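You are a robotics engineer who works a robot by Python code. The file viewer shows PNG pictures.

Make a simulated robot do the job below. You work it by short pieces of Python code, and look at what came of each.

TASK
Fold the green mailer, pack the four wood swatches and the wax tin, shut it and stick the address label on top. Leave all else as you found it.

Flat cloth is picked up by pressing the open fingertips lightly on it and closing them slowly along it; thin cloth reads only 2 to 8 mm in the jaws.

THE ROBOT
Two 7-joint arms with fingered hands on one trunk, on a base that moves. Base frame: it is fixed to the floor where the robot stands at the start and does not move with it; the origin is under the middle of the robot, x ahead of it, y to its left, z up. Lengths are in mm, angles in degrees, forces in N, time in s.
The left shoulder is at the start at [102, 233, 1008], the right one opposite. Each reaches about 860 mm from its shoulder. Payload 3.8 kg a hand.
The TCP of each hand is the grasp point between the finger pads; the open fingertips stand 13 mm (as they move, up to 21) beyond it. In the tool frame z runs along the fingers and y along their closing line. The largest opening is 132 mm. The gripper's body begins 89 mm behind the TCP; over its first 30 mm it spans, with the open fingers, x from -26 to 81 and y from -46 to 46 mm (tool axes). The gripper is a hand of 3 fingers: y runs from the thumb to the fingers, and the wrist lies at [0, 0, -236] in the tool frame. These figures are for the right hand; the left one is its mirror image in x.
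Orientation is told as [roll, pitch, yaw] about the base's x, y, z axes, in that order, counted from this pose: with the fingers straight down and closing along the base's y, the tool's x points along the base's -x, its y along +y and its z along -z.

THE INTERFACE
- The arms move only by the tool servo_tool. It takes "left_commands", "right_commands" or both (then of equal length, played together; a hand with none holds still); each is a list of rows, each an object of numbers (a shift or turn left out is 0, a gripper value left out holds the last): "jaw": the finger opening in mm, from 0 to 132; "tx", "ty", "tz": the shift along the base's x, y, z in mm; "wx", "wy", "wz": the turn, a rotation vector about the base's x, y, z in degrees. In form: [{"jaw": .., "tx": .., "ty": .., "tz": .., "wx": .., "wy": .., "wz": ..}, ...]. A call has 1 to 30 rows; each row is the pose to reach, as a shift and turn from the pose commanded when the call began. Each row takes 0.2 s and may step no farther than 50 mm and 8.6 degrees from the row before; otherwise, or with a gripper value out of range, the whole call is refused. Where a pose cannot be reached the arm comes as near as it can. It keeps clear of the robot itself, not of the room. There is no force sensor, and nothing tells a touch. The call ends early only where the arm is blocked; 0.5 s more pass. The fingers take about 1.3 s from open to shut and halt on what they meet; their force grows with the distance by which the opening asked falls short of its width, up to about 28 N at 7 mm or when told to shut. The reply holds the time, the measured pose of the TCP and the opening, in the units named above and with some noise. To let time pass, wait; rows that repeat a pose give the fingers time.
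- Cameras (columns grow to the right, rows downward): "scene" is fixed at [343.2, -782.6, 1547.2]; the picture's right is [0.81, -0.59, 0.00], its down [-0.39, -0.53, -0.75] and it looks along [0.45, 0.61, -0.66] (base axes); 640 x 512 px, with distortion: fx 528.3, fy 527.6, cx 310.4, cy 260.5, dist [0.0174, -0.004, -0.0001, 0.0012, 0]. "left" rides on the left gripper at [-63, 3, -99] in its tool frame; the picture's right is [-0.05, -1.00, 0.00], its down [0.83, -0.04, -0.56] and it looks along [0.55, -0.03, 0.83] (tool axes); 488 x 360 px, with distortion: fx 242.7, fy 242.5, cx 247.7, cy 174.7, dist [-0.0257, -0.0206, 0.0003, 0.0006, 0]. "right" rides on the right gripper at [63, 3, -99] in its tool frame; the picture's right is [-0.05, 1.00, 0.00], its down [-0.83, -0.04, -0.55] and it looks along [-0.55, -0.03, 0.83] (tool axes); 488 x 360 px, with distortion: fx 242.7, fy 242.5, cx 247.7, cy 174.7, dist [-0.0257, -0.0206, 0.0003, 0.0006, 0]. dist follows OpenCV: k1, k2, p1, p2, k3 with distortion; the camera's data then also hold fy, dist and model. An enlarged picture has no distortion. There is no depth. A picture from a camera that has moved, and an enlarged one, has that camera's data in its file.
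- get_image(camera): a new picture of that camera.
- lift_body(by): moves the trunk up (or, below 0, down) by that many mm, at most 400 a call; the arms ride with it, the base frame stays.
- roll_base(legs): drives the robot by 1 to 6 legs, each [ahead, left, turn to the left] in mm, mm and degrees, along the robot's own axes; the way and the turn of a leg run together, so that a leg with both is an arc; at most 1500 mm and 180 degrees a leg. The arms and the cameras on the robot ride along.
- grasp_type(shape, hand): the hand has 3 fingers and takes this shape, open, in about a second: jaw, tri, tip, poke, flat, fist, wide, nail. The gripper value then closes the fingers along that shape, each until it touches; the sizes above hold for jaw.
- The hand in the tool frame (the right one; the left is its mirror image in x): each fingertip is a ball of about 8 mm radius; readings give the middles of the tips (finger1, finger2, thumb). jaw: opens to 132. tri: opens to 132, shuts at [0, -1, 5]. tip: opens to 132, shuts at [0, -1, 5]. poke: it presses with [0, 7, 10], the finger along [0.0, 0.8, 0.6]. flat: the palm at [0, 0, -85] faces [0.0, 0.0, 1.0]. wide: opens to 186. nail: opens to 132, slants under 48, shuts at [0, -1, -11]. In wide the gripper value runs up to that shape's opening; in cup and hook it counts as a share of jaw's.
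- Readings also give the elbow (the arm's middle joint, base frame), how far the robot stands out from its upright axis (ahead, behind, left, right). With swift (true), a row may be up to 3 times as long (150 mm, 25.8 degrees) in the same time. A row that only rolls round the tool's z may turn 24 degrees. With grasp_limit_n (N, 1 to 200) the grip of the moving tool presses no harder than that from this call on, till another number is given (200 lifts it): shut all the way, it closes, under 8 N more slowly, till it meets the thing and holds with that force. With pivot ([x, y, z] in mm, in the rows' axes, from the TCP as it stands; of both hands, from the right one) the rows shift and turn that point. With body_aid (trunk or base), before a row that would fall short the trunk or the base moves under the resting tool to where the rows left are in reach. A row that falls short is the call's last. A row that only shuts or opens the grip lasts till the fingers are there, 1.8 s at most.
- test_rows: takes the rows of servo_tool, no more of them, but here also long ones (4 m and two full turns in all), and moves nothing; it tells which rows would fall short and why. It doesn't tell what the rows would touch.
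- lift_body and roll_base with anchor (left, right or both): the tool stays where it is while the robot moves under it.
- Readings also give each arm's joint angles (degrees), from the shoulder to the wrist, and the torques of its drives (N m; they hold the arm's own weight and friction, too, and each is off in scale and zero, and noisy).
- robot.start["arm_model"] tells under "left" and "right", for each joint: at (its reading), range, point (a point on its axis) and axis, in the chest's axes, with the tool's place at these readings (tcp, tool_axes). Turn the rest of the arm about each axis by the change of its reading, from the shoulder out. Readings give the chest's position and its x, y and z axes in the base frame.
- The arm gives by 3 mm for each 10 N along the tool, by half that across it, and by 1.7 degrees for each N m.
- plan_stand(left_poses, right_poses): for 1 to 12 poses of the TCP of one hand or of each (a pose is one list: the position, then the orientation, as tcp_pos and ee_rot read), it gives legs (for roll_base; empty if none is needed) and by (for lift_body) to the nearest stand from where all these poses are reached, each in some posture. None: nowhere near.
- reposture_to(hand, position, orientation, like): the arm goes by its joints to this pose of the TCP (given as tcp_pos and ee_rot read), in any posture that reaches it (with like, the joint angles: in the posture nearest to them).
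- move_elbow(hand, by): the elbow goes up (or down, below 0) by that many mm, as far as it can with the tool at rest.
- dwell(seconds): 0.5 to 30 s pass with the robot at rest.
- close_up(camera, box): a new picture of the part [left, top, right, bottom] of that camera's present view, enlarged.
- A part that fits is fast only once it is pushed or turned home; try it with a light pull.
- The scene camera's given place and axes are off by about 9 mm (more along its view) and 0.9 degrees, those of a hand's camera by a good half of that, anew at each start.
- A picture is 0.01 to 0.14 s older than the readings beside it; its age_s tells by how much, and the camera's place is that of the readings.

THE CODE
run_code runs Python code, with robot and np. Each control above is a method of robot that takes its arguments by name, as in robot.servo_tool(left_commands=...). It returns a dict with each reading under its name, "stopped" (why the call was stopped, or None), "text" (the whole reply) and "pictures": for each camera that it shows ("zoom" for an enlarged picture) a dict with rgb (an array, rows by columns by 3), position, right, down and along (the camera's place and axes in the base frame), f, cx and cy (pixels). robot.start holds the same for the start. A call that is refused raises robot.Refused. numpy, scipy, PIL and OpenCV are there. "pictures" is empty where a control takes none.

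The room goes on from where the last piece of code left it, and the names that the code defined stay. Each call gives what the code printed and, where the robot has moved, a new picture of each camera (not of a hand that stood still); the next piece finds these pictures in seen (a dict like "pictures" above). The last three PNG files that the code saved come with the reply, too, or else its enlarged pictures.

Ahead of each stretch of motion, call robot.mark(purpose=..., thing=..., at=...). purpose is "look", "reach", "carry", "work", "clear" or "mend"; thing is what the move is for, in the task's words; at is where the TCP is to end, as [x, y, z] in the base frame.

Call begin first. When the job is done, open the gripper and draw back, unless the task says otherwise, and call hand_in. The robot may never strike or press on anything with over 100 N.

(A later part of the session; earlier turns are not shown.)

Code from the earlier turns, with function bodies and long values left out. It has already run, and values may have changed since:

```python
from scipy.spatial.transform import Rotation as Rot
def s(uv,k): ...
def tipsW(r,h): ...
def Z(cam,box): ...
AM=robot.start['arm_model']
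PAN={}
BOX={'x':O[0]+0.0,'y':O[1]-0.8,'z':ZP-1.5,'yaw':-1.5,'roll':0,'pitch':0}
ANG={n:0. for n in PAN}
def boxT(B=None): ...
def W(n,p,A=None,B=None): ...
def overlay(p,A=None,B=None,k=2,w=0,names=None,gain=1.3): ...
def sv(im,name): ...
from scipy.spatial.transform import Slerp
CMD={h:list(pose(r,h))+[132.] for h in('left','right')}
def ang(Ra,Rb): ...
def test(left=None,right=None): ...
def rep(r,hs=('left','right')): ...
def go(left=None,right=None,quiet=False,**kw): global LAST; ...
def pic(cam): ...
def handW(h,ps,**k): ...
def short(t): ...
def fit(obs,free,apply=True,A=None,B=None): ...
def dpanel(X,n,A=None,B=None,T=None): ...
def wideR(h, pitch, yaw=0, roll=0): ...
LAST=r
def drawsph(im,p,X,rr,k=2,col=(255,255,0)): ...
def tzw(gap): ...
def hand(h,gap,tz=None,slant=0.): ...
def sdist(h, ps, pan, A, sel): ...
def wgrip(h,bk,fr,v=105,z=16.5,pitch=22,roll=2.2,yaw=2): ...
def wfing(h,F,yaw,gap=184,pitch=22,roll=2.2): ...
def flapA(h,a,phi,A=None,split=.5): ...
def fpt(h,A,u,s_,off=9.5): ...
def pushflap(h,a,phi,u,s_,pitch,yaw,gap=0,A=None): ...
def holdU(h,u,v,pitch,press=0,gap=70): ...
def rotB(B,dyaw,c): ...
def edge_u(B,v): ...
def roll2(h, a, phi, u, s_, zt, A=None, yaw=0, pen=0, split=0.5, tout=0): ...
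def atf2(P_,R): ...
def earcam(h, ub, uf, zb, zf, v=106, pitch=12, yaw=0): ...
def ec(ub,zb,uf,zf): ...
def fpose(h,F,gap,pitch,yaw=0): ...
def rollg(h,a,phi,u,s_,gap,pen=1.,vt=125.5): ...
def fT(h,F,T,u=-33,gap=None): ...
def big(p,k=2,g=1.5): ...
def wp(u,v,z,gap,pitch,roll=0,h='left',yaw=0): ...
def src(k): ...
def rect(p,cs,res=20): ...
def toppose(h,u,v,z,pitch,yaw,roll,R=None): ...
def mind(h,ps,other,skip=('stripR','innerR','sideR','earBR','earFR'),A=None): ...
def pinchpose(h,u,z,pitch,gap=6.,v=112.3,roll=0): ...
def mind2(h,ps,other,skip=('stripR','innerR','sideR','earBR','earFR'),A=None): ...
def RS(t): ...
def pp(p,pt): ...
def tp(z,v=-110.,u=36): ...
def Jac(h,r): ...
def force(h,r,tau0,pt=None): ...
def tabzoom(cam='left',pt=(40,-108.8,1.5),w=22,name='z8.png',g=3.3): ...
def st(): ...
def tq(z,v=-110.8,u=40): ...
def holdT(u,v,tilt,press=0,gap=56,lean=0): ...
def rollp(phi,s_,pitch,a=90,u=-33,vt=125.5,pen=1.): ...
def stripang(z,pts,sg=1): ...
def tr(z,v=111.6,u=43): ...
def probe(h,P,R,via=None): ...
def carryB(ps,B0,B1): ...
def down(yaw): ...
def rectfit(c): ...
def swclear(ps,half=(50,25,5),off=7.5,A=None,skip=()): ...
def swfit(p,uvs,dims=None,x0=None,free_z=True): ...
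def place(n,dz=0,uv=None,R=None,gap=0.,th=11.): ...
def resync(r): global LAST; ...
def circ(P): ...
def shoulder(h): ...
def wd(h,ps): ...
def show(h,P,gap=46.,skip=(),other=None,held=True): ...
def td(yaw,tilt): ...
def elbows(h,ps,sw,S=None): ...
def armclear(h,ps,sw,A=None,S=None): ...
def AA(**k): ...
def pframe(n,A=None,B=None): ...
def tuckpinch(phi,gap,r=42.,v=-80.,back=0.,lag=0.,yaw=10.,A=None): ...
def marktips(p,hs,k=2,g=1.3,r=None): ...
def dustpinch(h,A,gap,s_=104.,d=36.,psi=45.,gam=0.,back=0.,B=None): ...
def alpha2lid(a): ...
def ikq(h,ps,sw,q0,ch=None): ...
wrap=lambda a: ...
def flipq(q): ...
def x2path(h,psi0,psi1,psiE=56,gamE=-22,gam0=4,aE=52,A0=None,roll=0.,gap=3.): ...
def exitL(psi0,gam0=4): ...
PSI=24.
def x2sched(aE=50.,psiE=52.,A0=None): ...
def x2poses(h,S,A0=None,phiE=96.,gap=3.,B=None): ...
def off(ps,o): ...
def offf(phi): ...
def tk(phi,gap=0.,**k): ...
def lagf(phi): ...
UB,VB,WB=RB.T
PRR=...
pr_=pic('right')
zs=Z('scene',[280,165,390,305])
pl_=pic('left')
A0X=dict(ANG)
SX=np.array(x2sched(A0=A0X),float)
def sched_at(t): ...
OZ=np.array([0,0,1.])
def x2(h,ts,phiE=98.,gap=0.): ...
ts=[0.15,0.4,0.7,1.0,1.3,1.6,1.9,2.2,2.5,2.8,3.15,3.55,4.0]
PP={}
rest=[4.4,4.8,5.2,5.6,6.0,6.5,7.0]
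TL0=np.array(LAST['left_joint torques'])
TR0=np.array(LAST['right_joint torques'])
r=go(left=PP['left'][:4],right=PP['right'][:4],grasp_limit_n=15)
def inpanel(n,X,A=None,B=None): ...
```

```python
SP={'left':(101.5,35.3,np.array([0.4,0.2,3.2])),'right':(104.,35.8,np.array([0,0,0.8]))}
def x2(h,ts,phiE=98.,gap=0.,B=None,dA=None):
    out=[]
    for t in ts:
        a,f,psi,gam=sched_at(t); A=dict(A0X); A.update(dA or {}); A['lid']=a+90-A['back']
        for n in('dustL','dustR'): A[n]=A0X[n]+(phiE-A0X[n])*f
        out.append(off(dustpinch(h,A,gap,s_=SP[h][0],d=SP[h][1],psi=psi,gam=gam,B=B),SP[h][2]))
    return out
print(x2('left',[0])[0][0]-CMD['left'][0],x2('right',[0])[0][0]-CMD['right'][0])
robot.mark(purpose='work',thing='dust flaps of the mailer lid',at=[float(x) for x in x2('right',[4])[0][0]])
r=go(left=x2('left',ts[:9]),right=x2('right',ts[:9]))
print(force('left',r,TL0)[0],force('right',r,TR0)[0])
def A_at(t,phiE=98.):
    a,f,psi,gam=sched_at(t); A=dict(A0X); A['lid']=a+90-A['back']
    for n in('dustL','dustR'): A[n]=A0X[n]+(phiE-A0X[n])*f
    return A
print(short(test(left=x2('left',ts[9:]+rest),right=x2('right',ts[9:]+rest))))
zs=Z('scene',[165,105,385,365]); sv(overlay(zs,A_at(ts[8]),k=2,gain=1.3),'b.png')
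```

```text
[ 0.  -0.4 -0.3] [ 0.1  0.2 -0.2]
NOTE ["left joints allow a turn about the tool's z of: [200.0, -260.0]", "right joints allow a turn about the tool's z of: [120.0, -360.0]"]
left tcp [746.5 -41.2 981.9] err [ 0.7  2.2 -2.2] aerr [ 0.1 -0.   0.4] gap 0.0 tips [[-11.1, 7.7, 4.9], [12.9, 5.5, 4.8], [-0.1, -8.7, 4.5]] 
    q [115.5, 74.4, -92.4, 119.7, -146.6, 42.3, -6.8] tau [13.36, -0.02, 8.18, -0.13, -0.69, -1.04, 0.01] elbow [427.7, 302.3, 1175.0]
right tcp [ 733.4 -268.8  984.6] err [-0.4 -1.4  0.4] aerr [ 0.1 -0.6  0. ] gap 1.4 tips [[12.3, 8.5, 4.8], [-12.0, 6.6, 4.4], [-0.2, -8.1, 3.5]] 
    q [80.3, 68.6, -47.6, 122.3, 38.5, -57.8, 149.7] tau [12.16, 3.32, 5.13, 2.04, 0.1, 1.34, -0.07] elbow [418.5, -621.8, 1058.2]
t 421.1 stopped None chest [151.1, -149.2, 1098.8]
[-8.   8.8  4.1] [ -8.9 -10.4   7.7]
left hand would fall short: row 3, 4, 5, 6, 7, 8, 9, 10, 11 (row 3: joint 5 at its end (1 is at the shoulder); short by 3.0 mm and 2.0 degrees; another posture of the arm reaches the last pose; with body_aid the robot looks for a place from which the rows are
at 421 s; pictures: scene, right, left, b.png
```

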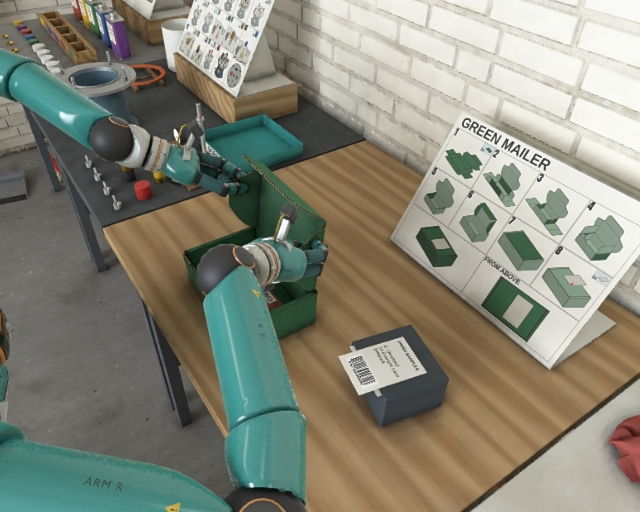

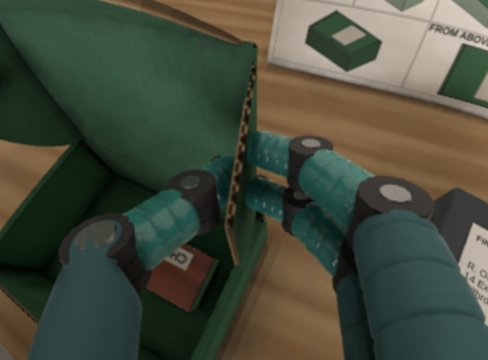

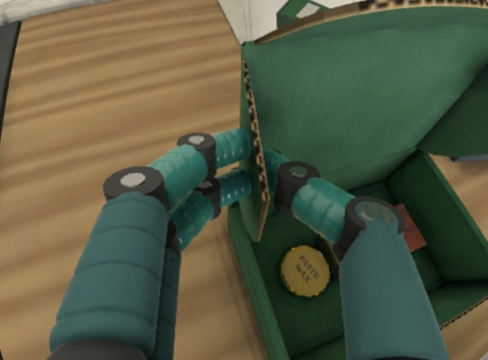

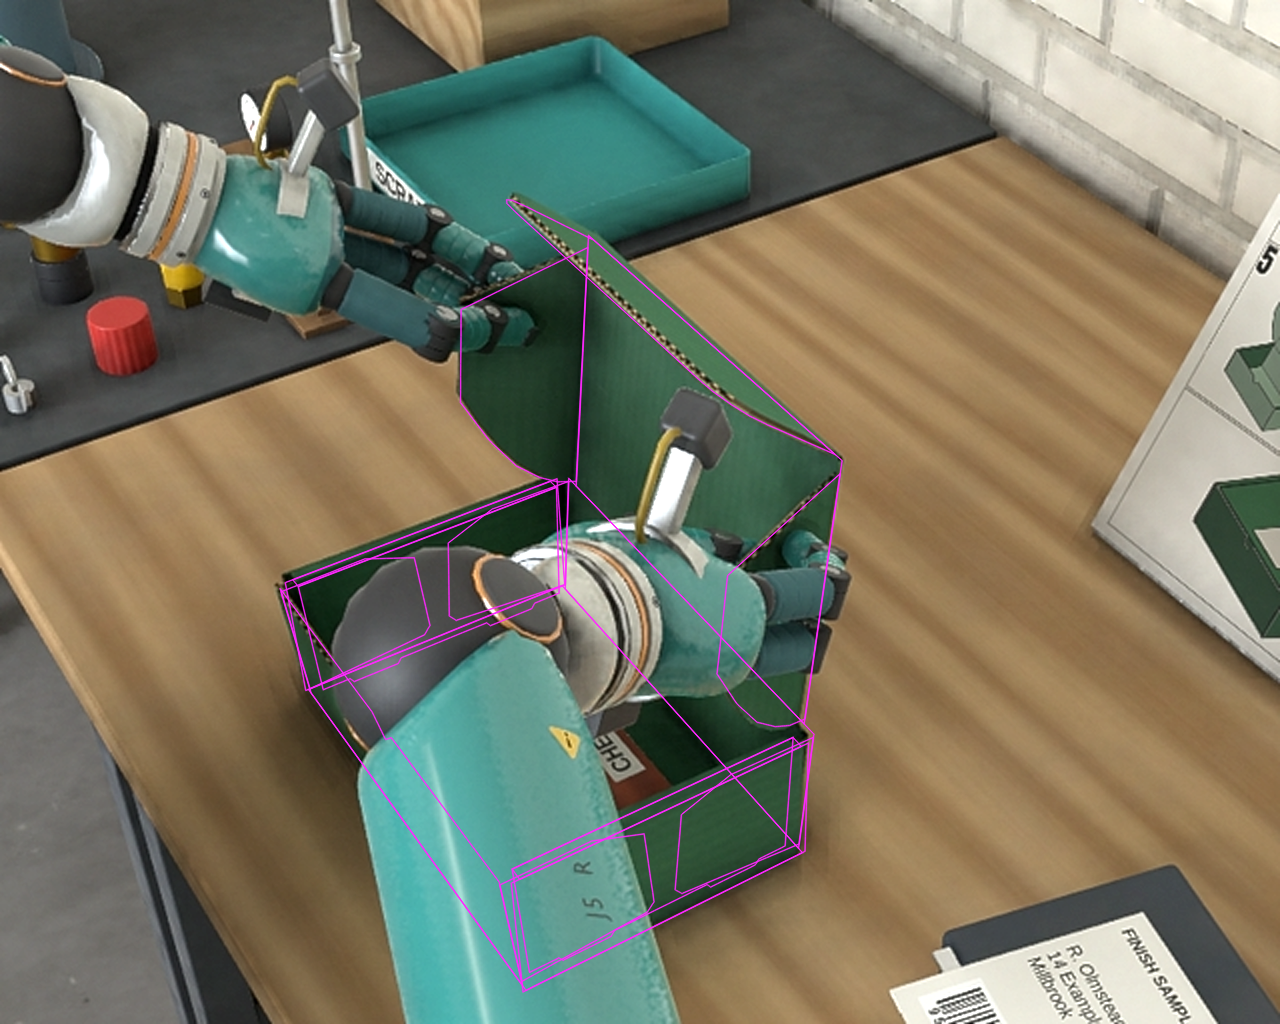

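```python
def pinch2(h,A,gap,yaw,pitch,s_=None,d=None,roll=0.,B=None,o=True):
    """pinch given by heading: yaw inward from the box's u axis, pitch down; camera up"""
    sg=-1 if h=='right' else 1; n='dustR' if h=='right' else 'dustL'
    s_=SP[h][0] if s_ is None else s_; d=SP[h][1] if d is None else d
    P=W(n,np.array([148+s_,sg*(104.5+d),0]),A,B).reshape(3)
    hz=np.cos(np.radians(yaw))*UB-sg*np.sin(np.radians(yaw))*VB; z=np.cos(np.radians(pitch))*hz-np.sin(np.radians(pitch))*WB
    nrm=-pframe(n,A,B)[:,2]; y=nrm-(nrm@z)*z; y/=np.linalg.norm(y); y=Rot.from_rotvec(z*np.radians(roll)).apply(y)
    R=np.stack([np.cross(y,z),y,z],1)
    return (P-z*4.5+(SP[h][2] if o else 0),R,gap),float(np.degrees(np.arccos(np.clip(y@nrm,-1,1))))
zc_=CMD['left'][1][:,2]; print('now yaw',np.degrees(np.arctan2(-zc_@VB,zc_@UB)),'pitch',np.degrees(np.arcsin(-zc_[2])))
lo,hi=np.array(AM['left']['range']).T
A=A_at(7.0)
for yaw in (15,22,28,35):
  for pitch in (5,12,20,28):
    ps,mis=pinch2('left',A,5.,yaw,pitch); o=[]
    for sw in (-25,-45,-65):
        q,e=ikq('left',ps,sw,np.array([60,50,-45,130,-150,70,-30.])); o.append((sw,int(q[4]),int(q[5]),int(min((q-lo).min(),(hi-q).min()))))
    print(yaw,pitch,'mis',round(mis),'wd',round(wd('left',ps)),o,mind2('left',ps,None,skip=('dustL',),A=A)[:2])
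```

```text
now yaw 22.304276147232546 pitch 29.574106442013225
15 5 mis 19 wd 307 [(-25, -205, 58, -41), (-45, -198, 51, -34), (-65, -189, 46, -25)] [(10.9, 'tuck/th.10'), (12.6, 'lid/f1tip')]
15 12 mis 18 wd 296 [(-25, -191, 63, -27), (-45, -187, 60, -23), (-65, -182, 58, -18)] [(0.5, 'tuck/th.10'), (12.4, 'lid/f1tip')]
15 20 mis 17 wd 290 [(-25, -177, 69, -13), (-45, -176, 70, -12), (-65, -176, 72, -12)] [(-10.3, 'tuck/th.10'), (12.4, 'lid/f1tip')]
15 28 mis 15 wd 293 [(-25, -164, 75, 0), (-45, -166, 80, -2), (-65, -170, 84, -6)] [(-10.5, 'tuck/th.9'), (12.6, 'lid/f1tip')]
22 5 mis 26 wd 312 [(-25, -199, 45, -35), (-45, -186, 41, -22), (-65, -171, 41, -7)] [(11.6, 'tuck/th.9'), (11.7, 'lid/f1tip')]
22 12 mis 25 wd 300 [(-25, -184, 51, -20), (-45, -175, 51, -11), (-65, -167, 54, -3)] [(2.2, 'tuck/th.9'), (11.7, 'lid/f1tip')]
22 20 mis 23 wd 295 [(-25, -170, 58, -6), (-45, -166, 62, -2), (-65, -164, 67, 0)] [(-7.4, 'tuck/th.10'), (12.0, 'lid/f1tip')]
22 28 mis 21 wd 297 [(-25, -157, 66, 6), (-45, -157, 73, 6), (-65, -160, 80, 3)] [(-10.0, 'tuck/th.9'), (12.4, 'lid/f1tip')]
28 5 mis 32 wd 320 [(-25, -192, 34, -28), (-45, -172, 33, -8), (-65, -154, 39, 9)] [(11.0, 'lid/f1tip'), (12.4, 'tuck/th.9')]
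28 12 mis 31 wd 309 [(-25, -176, 41, -12), (-45, -163, 44, 0), (-65, -154, 52, 9)] [(2.6, 'tuck/th.9'), (11.2, 'lid/f1tip')]
28 20 mis 28 wd 303 [(-25, -162, 50, 1), (-45, -155, 57, 8), (-65, -153, 65, 10)] [(-7.9, 'tuck/th.9'), (11.6, 'lid/f1tip')]
28 28 mis 25 wd 305 [(-25, -150, 59, 12), (-45, -149, 68, 13), (-65, -151, 78, 12)] [(-9.2, 'tuck/th.8'), (12.2, 'lid/f1tip')]
35 5 mis 39 wd 334 [(-25, -179, 23, -15), (-45, -148, 28, 15), (-65, -135, 40, 19)] [(10.3, 'lid/f1tip'), (13.6, 'tuck/th.8')]
35 12 mis 37 wd 323 [(-25, -162, 31, 1), (-45, -146, 40, 16), (-65, -139, 52, 17)] [(4.5, 'tuck/th.8'), (10.6, 'lid/f1tip')]
35 20 mis 34 wd 317 [(-25, -149, 41, 14), (-45, -142, 52, 15), (-65, -140, 64, 15)] [(-4.2, 'tuck/th.8'), (11.3, 'lid/f1tip')]
35 28 mis 31 wd 318 [(-25, -139, 52, 15), (-45, -138, 64, 16), (-65, -141, 76, 16)] [(-10.5, 'tuck/th.8'), (12.2, 'lid/f1tip')]
at 421 s; pictures: none, as the robot has not moved
```

```python
def A_of(a,phi):
    A=dict(A0X); A['lid']=a+90-A['back']; A['dustL']=A['dustR']=phi; return A
def forkL(A,gap,yaw,pitch,s_=101.,d=34.,pen=7.0,B=None):
    (p,R,g),mis=pinch2('left',A,gap,yaw,pitch,B=B)
    Pf=W('dustL',np.array([148+s_,104.5+d,-pen]),A,B).reshape(3)
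    return (Pf-R@np.array([0,gap/2+7.,5.])+SP['left'][2],R,gap),mis
print('now',sched_at(2.5),A_at(2.5)['dustL'],np.round(inpanel('dustL',tipsW(LAST,'left'),A_at(2.5))-[148,104.5,0],1).tolist())
# alpha, flap, left yaw, left pitch, right yaw, right pitch
K=np.array([(-6,81,22.3,29.6,24,28.5),(-2,91,25,26,20,26),(4,97,28,21,17,20),(12,97,31,16,16,14),(25,96,34,12,16,10),(38,96,35,9,16,6),(50,96,36,7,16,4)],float)
def keyat(t): return [float(np.interp(t,np.arange(len(K)),K[:,j])) for j in range(6)]
def both(t,B=None):
    a,phi,yl,pl,yr,pr=keyat(t); A=A_of(a,phi)
    L,ml=forkL(A,10.,yl,pl,d=np.interp(t,[0,4],[34.5,32]),B=B); R_,mr=pinch2('right',A,0.,yr,pr,B=B); return L,R_,A,ml,mr
zc_=CMD['right'][1][:,2]; print('right yaw',np.degrees(np.arctan2(zc_@VB,zc_@UB)),'pitch',np.degrees(np.arcsin(-zc_[2])))
L,R_,A,_,_=both(0); print(L[0]-CMD['left'][0],ang(L[1],CMD['left'][1]),R_[0]-CMD['right'][0],ang(R_[1],CMD['right'][1]))
for t in range(7):
    L,R_,A,ml,mr=both(t); o=[];o2=[]
    for sw in(-30,-50,-70):
        q,e=ikq('left',L,sw,np.array([60,50,-45,130,-140,50,-30.])); o.append((int(q[4]),int(q[5]),int(min((q-lo).min(),(hi-q).min()))))
    for sw in(0,-20,-40):
        q,e=ikq('right',R_,sw,np.array([70,55,-55,130,0,-70,150.])); o2.append((int(q[5]),int(q[6]),int(min((q-lo).min(),(hi-q).min()))))
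    print(K[t,0],round(ml),round(mr),'L',o,'R',o2,mind2('left',L,None,skip=('dustL',),A=A)[:2],mind2('left',L,None,skip=[n for n in PAN if n!='dustL'],A=A),mind2('right',(R_[0],R_[1],3.),None,skip=('dustR',),A=A)[:2])
print([ (sw,elbows('left',CMD['left'],sw)[0].round().tolist(),elbows('left',both(6)[0],sw)[0].round().tolist()) for sw in(-30,-50,-70)])
print([ (sw,elbows('right',CMD['right'],sw)[0].round().tolist(),elbows('right',both(6)[1],sw)[0].round().tolist()) for sw in(0,-20,-40)])
```

```text
now (-6.0, 0.76, 24.0, -14.0) 82.81887170403283 [[112.6, 28.2, -8.9], [90.7, 38.3, -9.1], [102.7, 36.7, 5.9]]
right yaw 27.271272825883777 pitch 29.366485041330247
[-2.4 -3.1  0.9] 5.022679633739903 [-0.3  2.  -0. ] 7.359812840354264
-6.0 11 13 L [(-141, 68, 22), (-146, 79, 17), (-154, 88, 9)] R [(-57, 167, 4), (-67, 150, 21), (-77, 134, 21)] [(20.6, 'lid/f1tip'), (34.6, 'tuck/f1tip')] [(-1.8, 'dustL/f1tip')] [(20.3, 'lid/f1tip'), (34.7, 'tuck/f1tip')]
-2.0 23 19 L [(-143, 63, 20), (-146, 74, 17), (-152, 83, 11)] R [(-64, 176, -4), (-72, 159, 12), (-79, 141, 19)] [(19.1, 'lid/f1tip'), (33.1, 'tuck/f1tip')] [(-4.2, 'dustL/th.3')] [(18.9, 'lid/f1tip'), (33.7, 'tuck/f1tip')]
4.0 32 22 L [(-146, 55, 17), (-146, 66, 17), (-150, 76, 13)] R [(-70, 184, -12), (-74, 165, 6), (-78, 146, 15)] [(17.5, 'lid/f1tip'), (32.1, 'tuck/f1tip')] [(-6.3, 'dustL/th.3')] [(18.2, 'lid/f1tip'), (33.1, 'tuck/f1tip')]
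12.0 36 22 L [(-149, 47, 14), (-145, 57, 18), (-145, 68, 18)] R [(-73, 187, -15), (-73, 168, 3), (-73, 148, 12)] [(15.8, 'lid/f1tip'), (31.7, 'tuck/f1tip')] [(-6.7, 'dustL/th.2')] [(17.9, 'lid/f1tip'), (33.1, 'tuck/f1tip')]
25.0 38 21 L [(-152, 38, 11), (-143, 48, 17), (-140, 60, 17)] R [(-76, 190, -18), (-73, 171, 0), (-69, 151, 9)] [(13.2, 'lid/f1tip'), (30.7, 'tuck/th.7')] [(-7.2, 'dustL/th.2')] [(16.7, 'lid/f1tip'), (33.2, 'tuck/f1.1')]
38.0 38 20 L [(-158, 32, 5), (-143, 41, 16), (-137, 53, 16)] R [(-79, 193, -21), (-72, 175, -3), (-64, 156, 9)] [(11.4, 'lid/f1tip'), (19.0, 'tuck/th.8')] [(-6.3, 'dustL/th.2')] [(15.7, 'lid/f1tip'), (27.8, 'tuck/th.9')]
50.0 39 19 L [(-162, 26, 1), (-141, 35, 17), (-133, 48, 17)] R [(-80, 196, -24), (-71, 179, -7), (-61, 161, 10)] [(7.2, 'tuck/th.8'), (10.0, 'lid/f1tip')] [(-5.9, 'dustL/th.2')] [(14.9, 'lid/f1tip'), (15.0, 'tuck/th.9')]
[(-30, [421.0, 280.0, 978.0], [284.0, 319.0, 902.0]), (-50, [413.0, 224.0, 911.0], [252.0, 258.0, 840.0]), (-70, [404.0, 149.0, 867.0], [234.0, 178.0, 800.0])]
[(0, [417.0, -622.0, 1099.0], [422.0, -596.0, 1000.0]), (-20, [416.0, -607.0, 1011.0], [367.0, -598.0, 923.0]), (-40, [412.0, -563.0, 934.0], [308.0, -569.0, 854.0])]
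at 421 s; pictures: none, as the robot has not moved
```

```python
for g in(14,18,22,26):
    o=[]
    for t in(2,4,6):
        a,phi,yl,pl,yr,pr=keyat(t); A=A_of(a,phi); L,ml=forkL(A,float(g),yl,pl-(2 if t==6 else 0),d=32)
        X,rr,nm=handW('left',L); d_=dpanel(X,'dustL',A,None)-rr; th=[i for i,n in enumerate(nm) if n.startswith('th')]
        o.append((round(d_[th].min(),1),mind2('left',L,None,skip=('dustL',),A=A)[0]))
    print(g,o)
robot.mark(purpose='work',thing='dust flaps of the mailer lid',at=[float(x) for x in CMD['left'][0]])
r=robot.move_elbow(hand='left',by=-260); LAST=r; rep(r); print([l for l in r['text'].split('\n') if 'elbow' in l or 'stop' in l])
```

```text
14 [(np.float64(-3.8), (16.3, 'lid/f1tip')), (np.float64(-3.3), (13.2, 'lid/f1tip')), (np.float64(-2.3), (8.8, 'tuck/th.8'))]
18 [(np.float64(-0.2), (16.3, 'lid/f1tip')), (np.float64(0.5), (13.2, 'lid/f1tip')), (np.float64(1.6), (7.8, 'tuck/th.8'))]
22 [(np.float64(3.4), (16.3, 'lid/f1tip')), (np.float64(4.3), (13.2, 'lid/f1tip')), (np.float64(5.5), (6.9, 'tuck/th.8'))]
26 [(np.float64(7.1), (16.3, 'lid/f1tip')), (np.float64(8.1), (13.2, 'lid/f1tip')), (np.float64(9.5), (6.1, 'tuck/th.7'))]
left tcp [746.7 -41.  983.1] err [ 0.9  2.4 -1. ] aerr [ 0.1 -0.2  0.4] gap 0.0 tips [[-11.4, 8.9, 5.3], [12.7, 5.5, 5.2], [-0.8, -8.1, 3.7]] 
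    q [63.4, 39.7, -15.8, 117.8, -146.4, 77.4, -61.4] tau [14.99, 2.8, 4.79, 4.18, -0.11, -1.75, 0.02] elbow [419.7, 233.1, 915.8]
right tcp [ 733.5 -268.5  984.7] err [-0.3 -1.1  0.5] aerr [ 0.  -0.3 -0. ] gap 1.1 tips [[12.3, 8.5, 4.8], [-12.0, 6.6, 4.4], [-0.2, -8.1, 3.5]] 
    q [80.3, 68.5, -47.7, 122.2, 38.5, -57.8, 149.7] tau [12.25, 3.76, 5.1, 2.12, 0.23, 1.2, -0.08] elbow [415.6, -620.3, 1056.3]
t 423.5 stopped None chest [152.1, -149.5, 1097.6]
['left_elbow: [419.7, 233.1, 915.8]', 'right_elbow: [415.6, -620.3, 1056.3]']
at 423 s; pictures: scene
```

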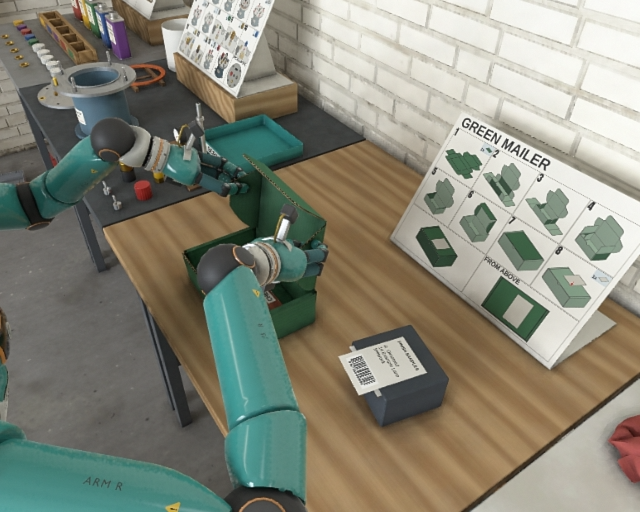

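```python
K[6,3]=5.5; K[5,3]=8
def both(t,B=None,gapL=None):
    a,phi,yl,pl,yr,pr=keyat(t); A=A_of(a,phi)
    g=gapL if gapL is not None else (18. if t>0.6 else 9.)
    L,ml=forkL(A,g,yl,pl,d=np.interp(t,[0,4],[33.5,32]),B=B); R_,mr=pinch2('right',A,0.,yr,pr,B=B); return L,R_,A,ml,mr
T1=[0.3,0.8,1.3,1.8,2.3,2.8,3.2,3.55]; T2=[3.9,4.3,4.7,5.1,5.5,5.8,6.0]
PL=[both(t)[0] for t in T1+T2]; PR=[both(t)[1] for t in T1+T2]
for h,P in(('left',PL),('right',PR)): print([round(ang(a[1],b[1]),1) for a,b in zip([CMD[h]]+P,P)],[round(np.linalg.norm(a[0]-b[0])) for a,b in zip([CMD[h]]+P,P)])
t=short(test(left=PL,right=PR)); print(t)
```

```text
[np.float64(6.1), np.float64(2.7), np.float64(2.8), np.float64(2.9), np.float64(2.9), np.float64(3.0), np.float64(2.2), np.float64(1.8), np.float64(1.9), np.float64(1.8), np.float64(1.8), np.float64(1.6), np.float64(1.1), np.float64(0.9), np.float64(0.6)] [6, 9, 6, 6, 7, 8, 8, 9, 9, 10, 10, 10, 9, 7, 5]
[np.float64(8.7), np.float64(2.7), np.float64(2.9), np.float64(3.3), np.float64(3.1), np.float64(3.1), np.float64(2.1), np.float64(1.4), np.float64(1.4), np.float64(1.6), np.float64(1.6), np.float64(1.4), np.float64(0.8), np.float64(0.6), np.float64(0.4)] [5, 5, 6, 6, 7, 8, 8, 9, 9, 10, 10, 10, 9, 7, 5]
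every row is in reach
at 423 s; pictures: scene
```

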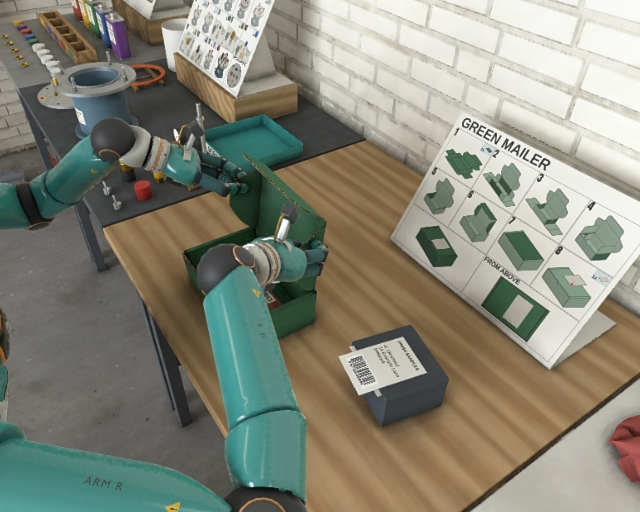

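```python
def blend(Ra,Rb,f): return Slerp([0,1],Rot.from_matrix([Ra,Rb]))(f).as_matrix()
PR[0]=(PR[0][0],blend(CMD['right'][1],PR[0][1],0.6),0.); PL[0]=(PL[0][0],blend(CMD['left'][1],PL[0][1],0.7),PL[0][2])
n1=len(T1)
robot.mark(purpose='work',thing='mailer lid with its dust flaps',at=[float(x) for x in PR[-1][0]])
r=go(left=PL[:n1],right=PR[:n1])
print(force('left',r,TL0)[0],force('right',r,TR0)[0]); A=both(T1[-1])[2]; print(keyat(T1[-1]))
zs=Z('scene',[165,125,365,365]); sv(overlay(zs,A,k=2,gain=1.3),'b.png')
pl_=pic('left'); sv(overlay(pl_,A,k=2,gain=1.6),'a.png'); pr_=pic('right'); sv(overlay(pr_,A,k=2,gain=1.8),'c.png')
```

```text
NOTE ["left joints allow a turn about the tool's z of: [150.0, -160.0]", "right joints allow a turn about the tool's z of: [80.0, -360.0]"]
left tcp [696.3 -52.4 964. ] err [-0.9  1.9 -2.7] aerr [-0.1 -0.3 -0.1] gap 19.8 tips [[-12.0, 18.5, 4.3], [11.5, 18.2, 5.1], [-0.3, -18.1, 3.8]] 
    q [43.6, 37.1, -10.1, 126.6, -145.4, 53.4, -63.6] tau [9.14, 4.04, 3.14, 3.56, 0.33, -1.02, -0.14] elbow [330.5, 249.9, 849.8]
right tcp [ 688.6 -253.3  967.2] err [-1.4 -0.3  4.8] aerr [ 0.4 -0.8  0.3] gap 0.7 tips [[12.3, 6.2, 3.4], [-11.8, 7.2, 4.6], [0.4, -9.6, 4.4]] 
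    q [57.3, 49.5, -39.4, 134.0, -6.2, -72.2, 160.5] tau [8.12, 3.67, 2.24, 2.45, 0.58, 0.52, 0.04] elbow [384.0, -582.5, 918.3]
t 425.5 stopped None chest [151.7, -149.6, 1097.9]
[20.1 -1.3  3.1] [ 7.6 -2.6  9.9]
[19.15, 96.45, 32.65, 13.8, 16.0, 11.8]
at 426 s; pictures: scene, right, left, b.png, a.png, c.png
```

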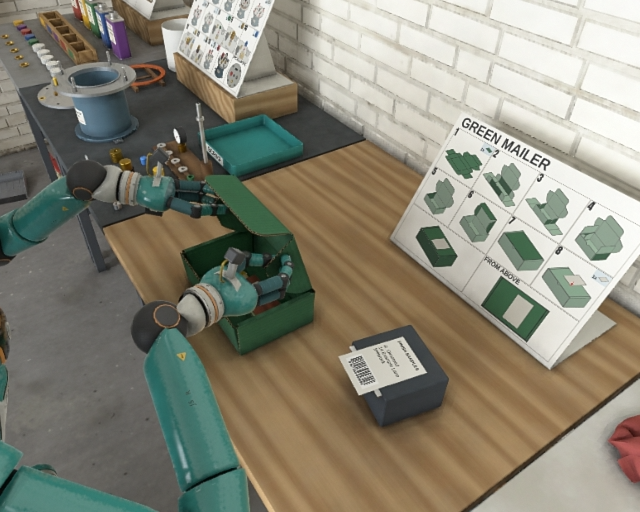

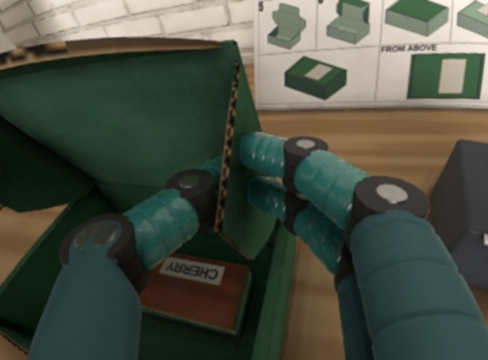

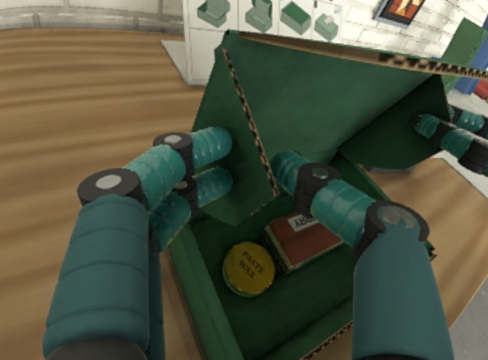

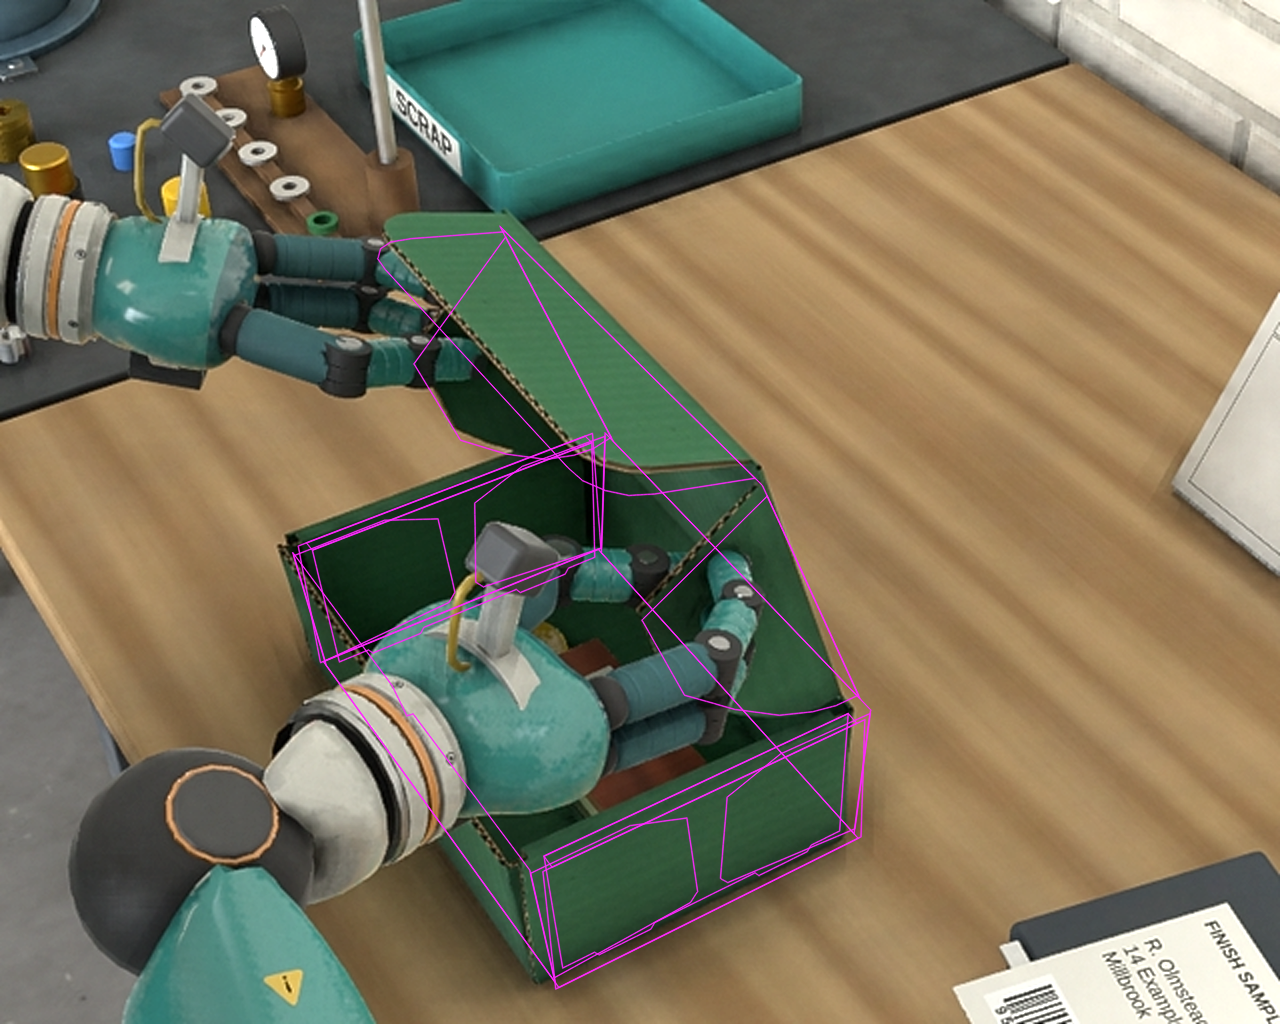

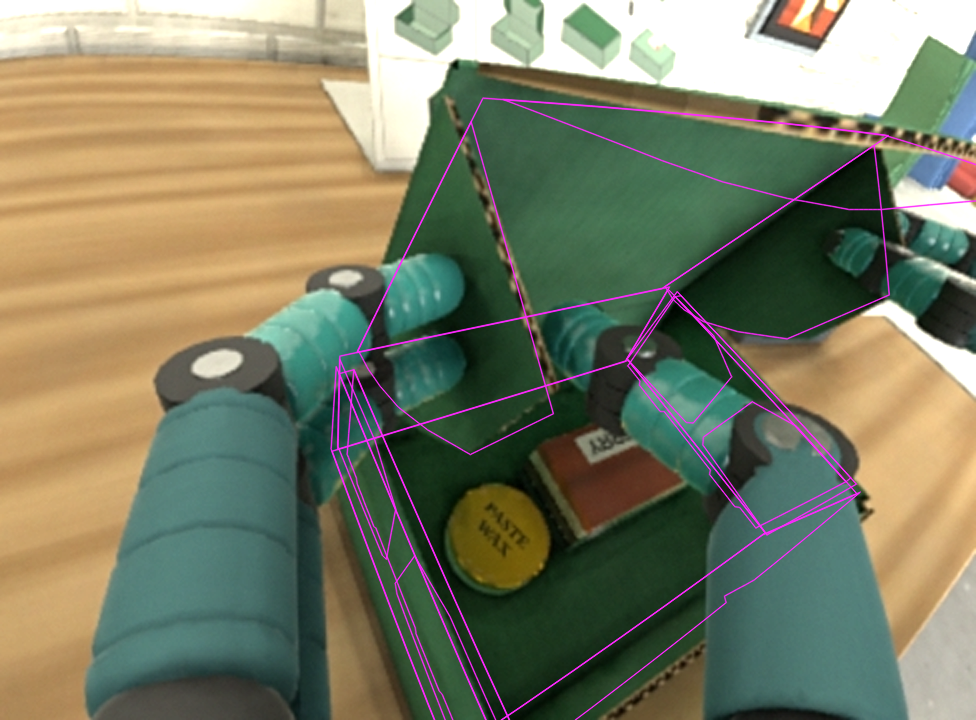

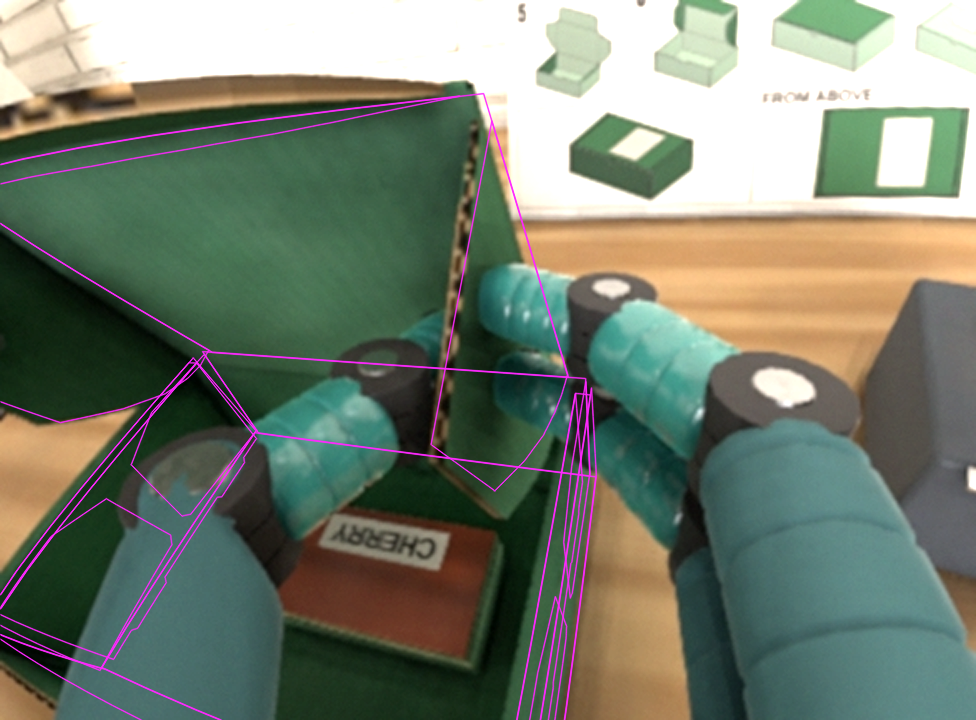

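```python
obs=[('front',(-148,112.3,0),zs,s((280,546),2)),('front',(-148,-112.3,0),zs,s((519,866),2)),('base',(-74.5,-115.5,0),zs,s((540,983),2)),('back',(148,-112.3,0),zs,s((853,708),2)),
('lid',(293.5,-104.5,0),zs,s((762,467),2)),('lid',(293.5,104.5,0),zs,s((507,212),2)),('dustR',(264,-168,0),zs,s((638,609),2)),('dustR',(287,-104.5,0),zs,s((755,487),2)),('dustL',(212,168,0),zs,s((462,431),2)),
('tuck',[(361,76,0),(361,-76,0)],zs,s((480,345),2)),
('lid',(293.5,104.5,0),pl_,s((456,65),2)),('dustL',(264,168,0),pl_,s((554,386),2)),('dustR',(212,-168,0),pl_,s((790,345),2)),
('lid',(293.5,-104.5,0),pr_,s((470,86),2)),('dustR',(264,-168,0),pr_,s((436,458),2)),('dustR',(212,-168,0),pr_,s((503,516),2))]
Af,Bf=fit(obs,['x','y','yaw','lid','dustL','dustR','tuck','back'],apply=False,A=A)
print('alpha',Af['lid']+Af['back']-90)
for h,n in(('left','dustL'),('right','dustR')): print(h,np.round(inpanel(n,tipsW(LAST,h),Af,Bf)-[148,104.5*(1 if h=='left' else -1),0],1).tolist())
z1=Z('right',[200,170,340,275]); sv(overlay(z1,Af,Bf,k=2,gain=2.2,names=['dustR','stripR']),'a.png')
z2=Z('left',[140,160,300,270]); sv(overlay(z2,Af,Bf,k=2,gain=2.0,names=['dustL','stripL']),'b.png')
```

```text
{'x': 683.3, 'y': -146.1, 'yaw': -4.2, 'lid': 20.9, 'dustL': 101.3, 'dustR': 89.7, 'tuck': 54.8, 'back': 85.3} res mm [2.2 3.9 0.4 1.2 2.7 0.8 2.7 3.  0.5 0.  1.6 0.5 6.5 1.6 3.6 5.1]
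alpha 16.20851756518853
left [[108.6, 28.0, -10.2], [89.0, 41.0, -10.3], [111.8, 54.8, 17.1]]
right [[116.2, -28.4, -7.5], [94.4, -38.7, -6.6], [108.4, -36.9, 8.6]]
at 426 s; pictures: a.png, b.png
```

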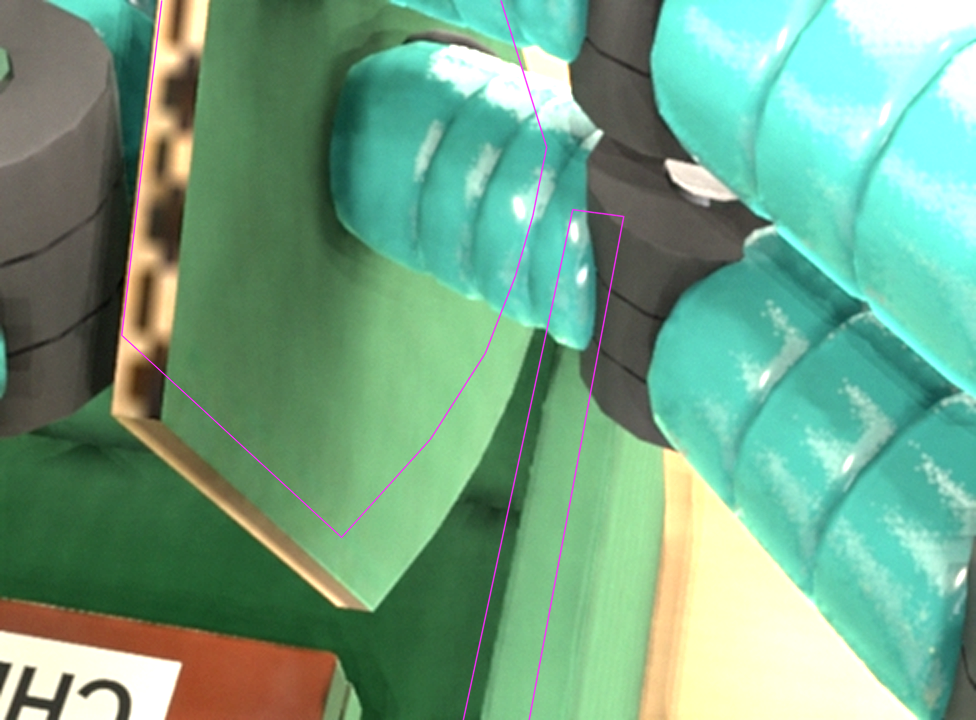

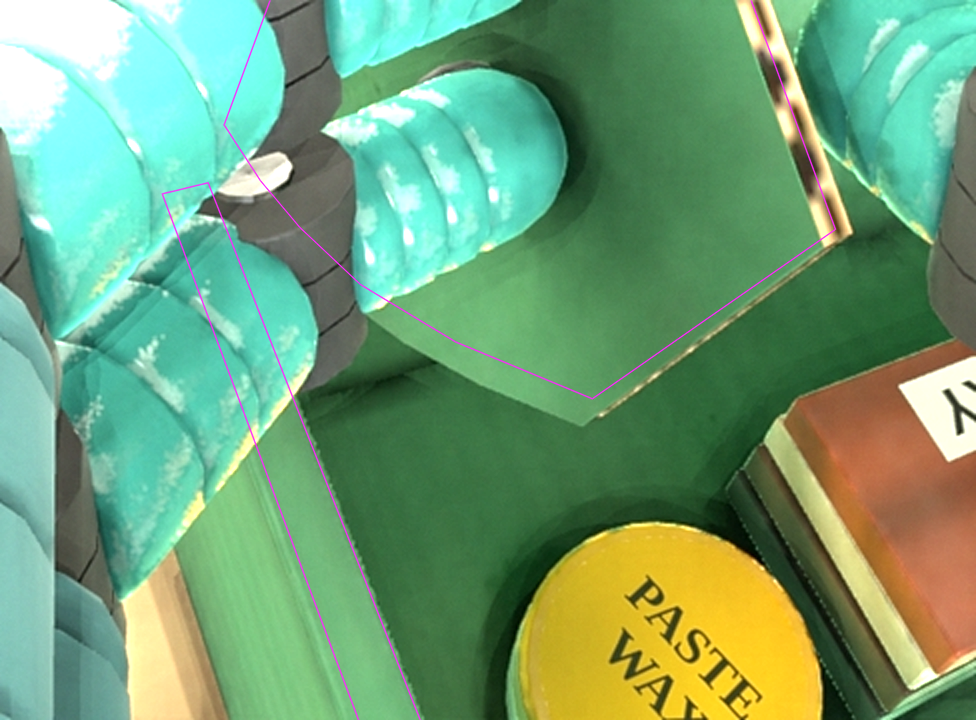

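```python
B_old=dict(BOX); BOX.update(Bf); ANG.update(Af); RBn=boxT()[0]
def lidT(a,B,back):
    A=dict(ANG); A['back']=back; A['lid']=a+90-back; return pframe('lid',A,B),W('lid',np.array([148,0,0.]),A,B).reshape(3)
def mapped(t):
    L,R_,A,_,_=both(t,B=B_old); a=keyat(t)[0]
    F0,o0=lidT(a,B_old,A0X['back']); F1,o1=lidT(a,BOX,ANG['back']); M=F1@F0.T
    return [(o1+M@(p[0]-o0),M@p[1],p[2]) for p in(L,R_)],F1
(mL,mR),F1=mapped(T1[-1]); dL=F1.T@(CMD['left'][0]-mL[0]); dR=F1.T@(CMD['right'][0]-mR[0]); print(dL,dR)
def path2(t,inR=4.5,inL=0.5,extra=0.):
    (L,R_),F=mapped(t); f=np.clip((t-T1[-1])/0.5,0,1)
    return (L[0]+F@(dL+[0,-inL*f,0]),L[1],L[2]),(R_[0]+F@(dR+[0,inR*f,0]),R_[1],R_[2])
T2=[3.75,4.0,4.3,4.6,4.9,5.1]
PL=[path2(t)[0] for t in T2]; PR=[path2(t)[1] for t in T2]
print(short(test(left=PL+[path2(6)[0]],right=PR+[path2(6)[1]])))
r=go(left=PL,right=PR)
A=AA(lid=keyat(5.1)[0]-2+90-ANG['back'],dustR=95); print(keyat(5.1)[0])
zs=Z('scene',[165,145,345,365]); sv(overlay(zs,A,k=2,gain=1.3),'b.png')
pl_=pic('left'); sv(overlay(pl_,A,k=2,gain=1.9),'a.png'); pr_=pic('right'); sv(overlay(pr_,A,k=2,gain=2.0),'c.png')
```

```text
[-0.7 -4.6 -1.8] [-2.1 -4.4 -5.7]
every row is in reach
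NOTE ["left joints allow a turn about the tool's z of: [130.0, -170.0]", "right joints allow a turn about the tool's z of: [80.0, -360.0]"]
left tcp [669.5 -49.7 937.9] err [-1.7  2.2 -1.5] aerr [-0.1 -0.1  0.4] gap 19.2 tips [[-12.5, 18.2, 6.7], [11.4, 15.7, 4.8], [-0.3, -18.1, 3.8]] 
    q [34.2, 38.4, -11.0, 127.4, -142.8, 38.5, -71.6] tau [8.08, 4.33, 3.13, 4.32, 0.44, -1.02, -0.02] elbow [280.5, 269.4, 836.6]
right tcp [ 663.2 -248.   941.6] err [-1.2 -1.1  6.1] aerr [ 0.4 -1.2 -0. ] gap 0.2 tips [[11.7, 5.5, 2.8], [-11.8, 7.2, 4.6], [0.4, -9.6, 4.4]] 
    q [43.3, 38.4, -36.3, 134.4, -23.9, -65.4, 153.7] tau [6.33, 2.4, 0.84, 2.27, 1.01, 0.61, -0.02] elbow [322.8, -547.4, 844.1]
t 427.3 stopped None chest [150.2, -150.0, 1098.6]
39.199999999999996
at 427 s; pictures: scene, right, left, b.png, a.png, c.png
```

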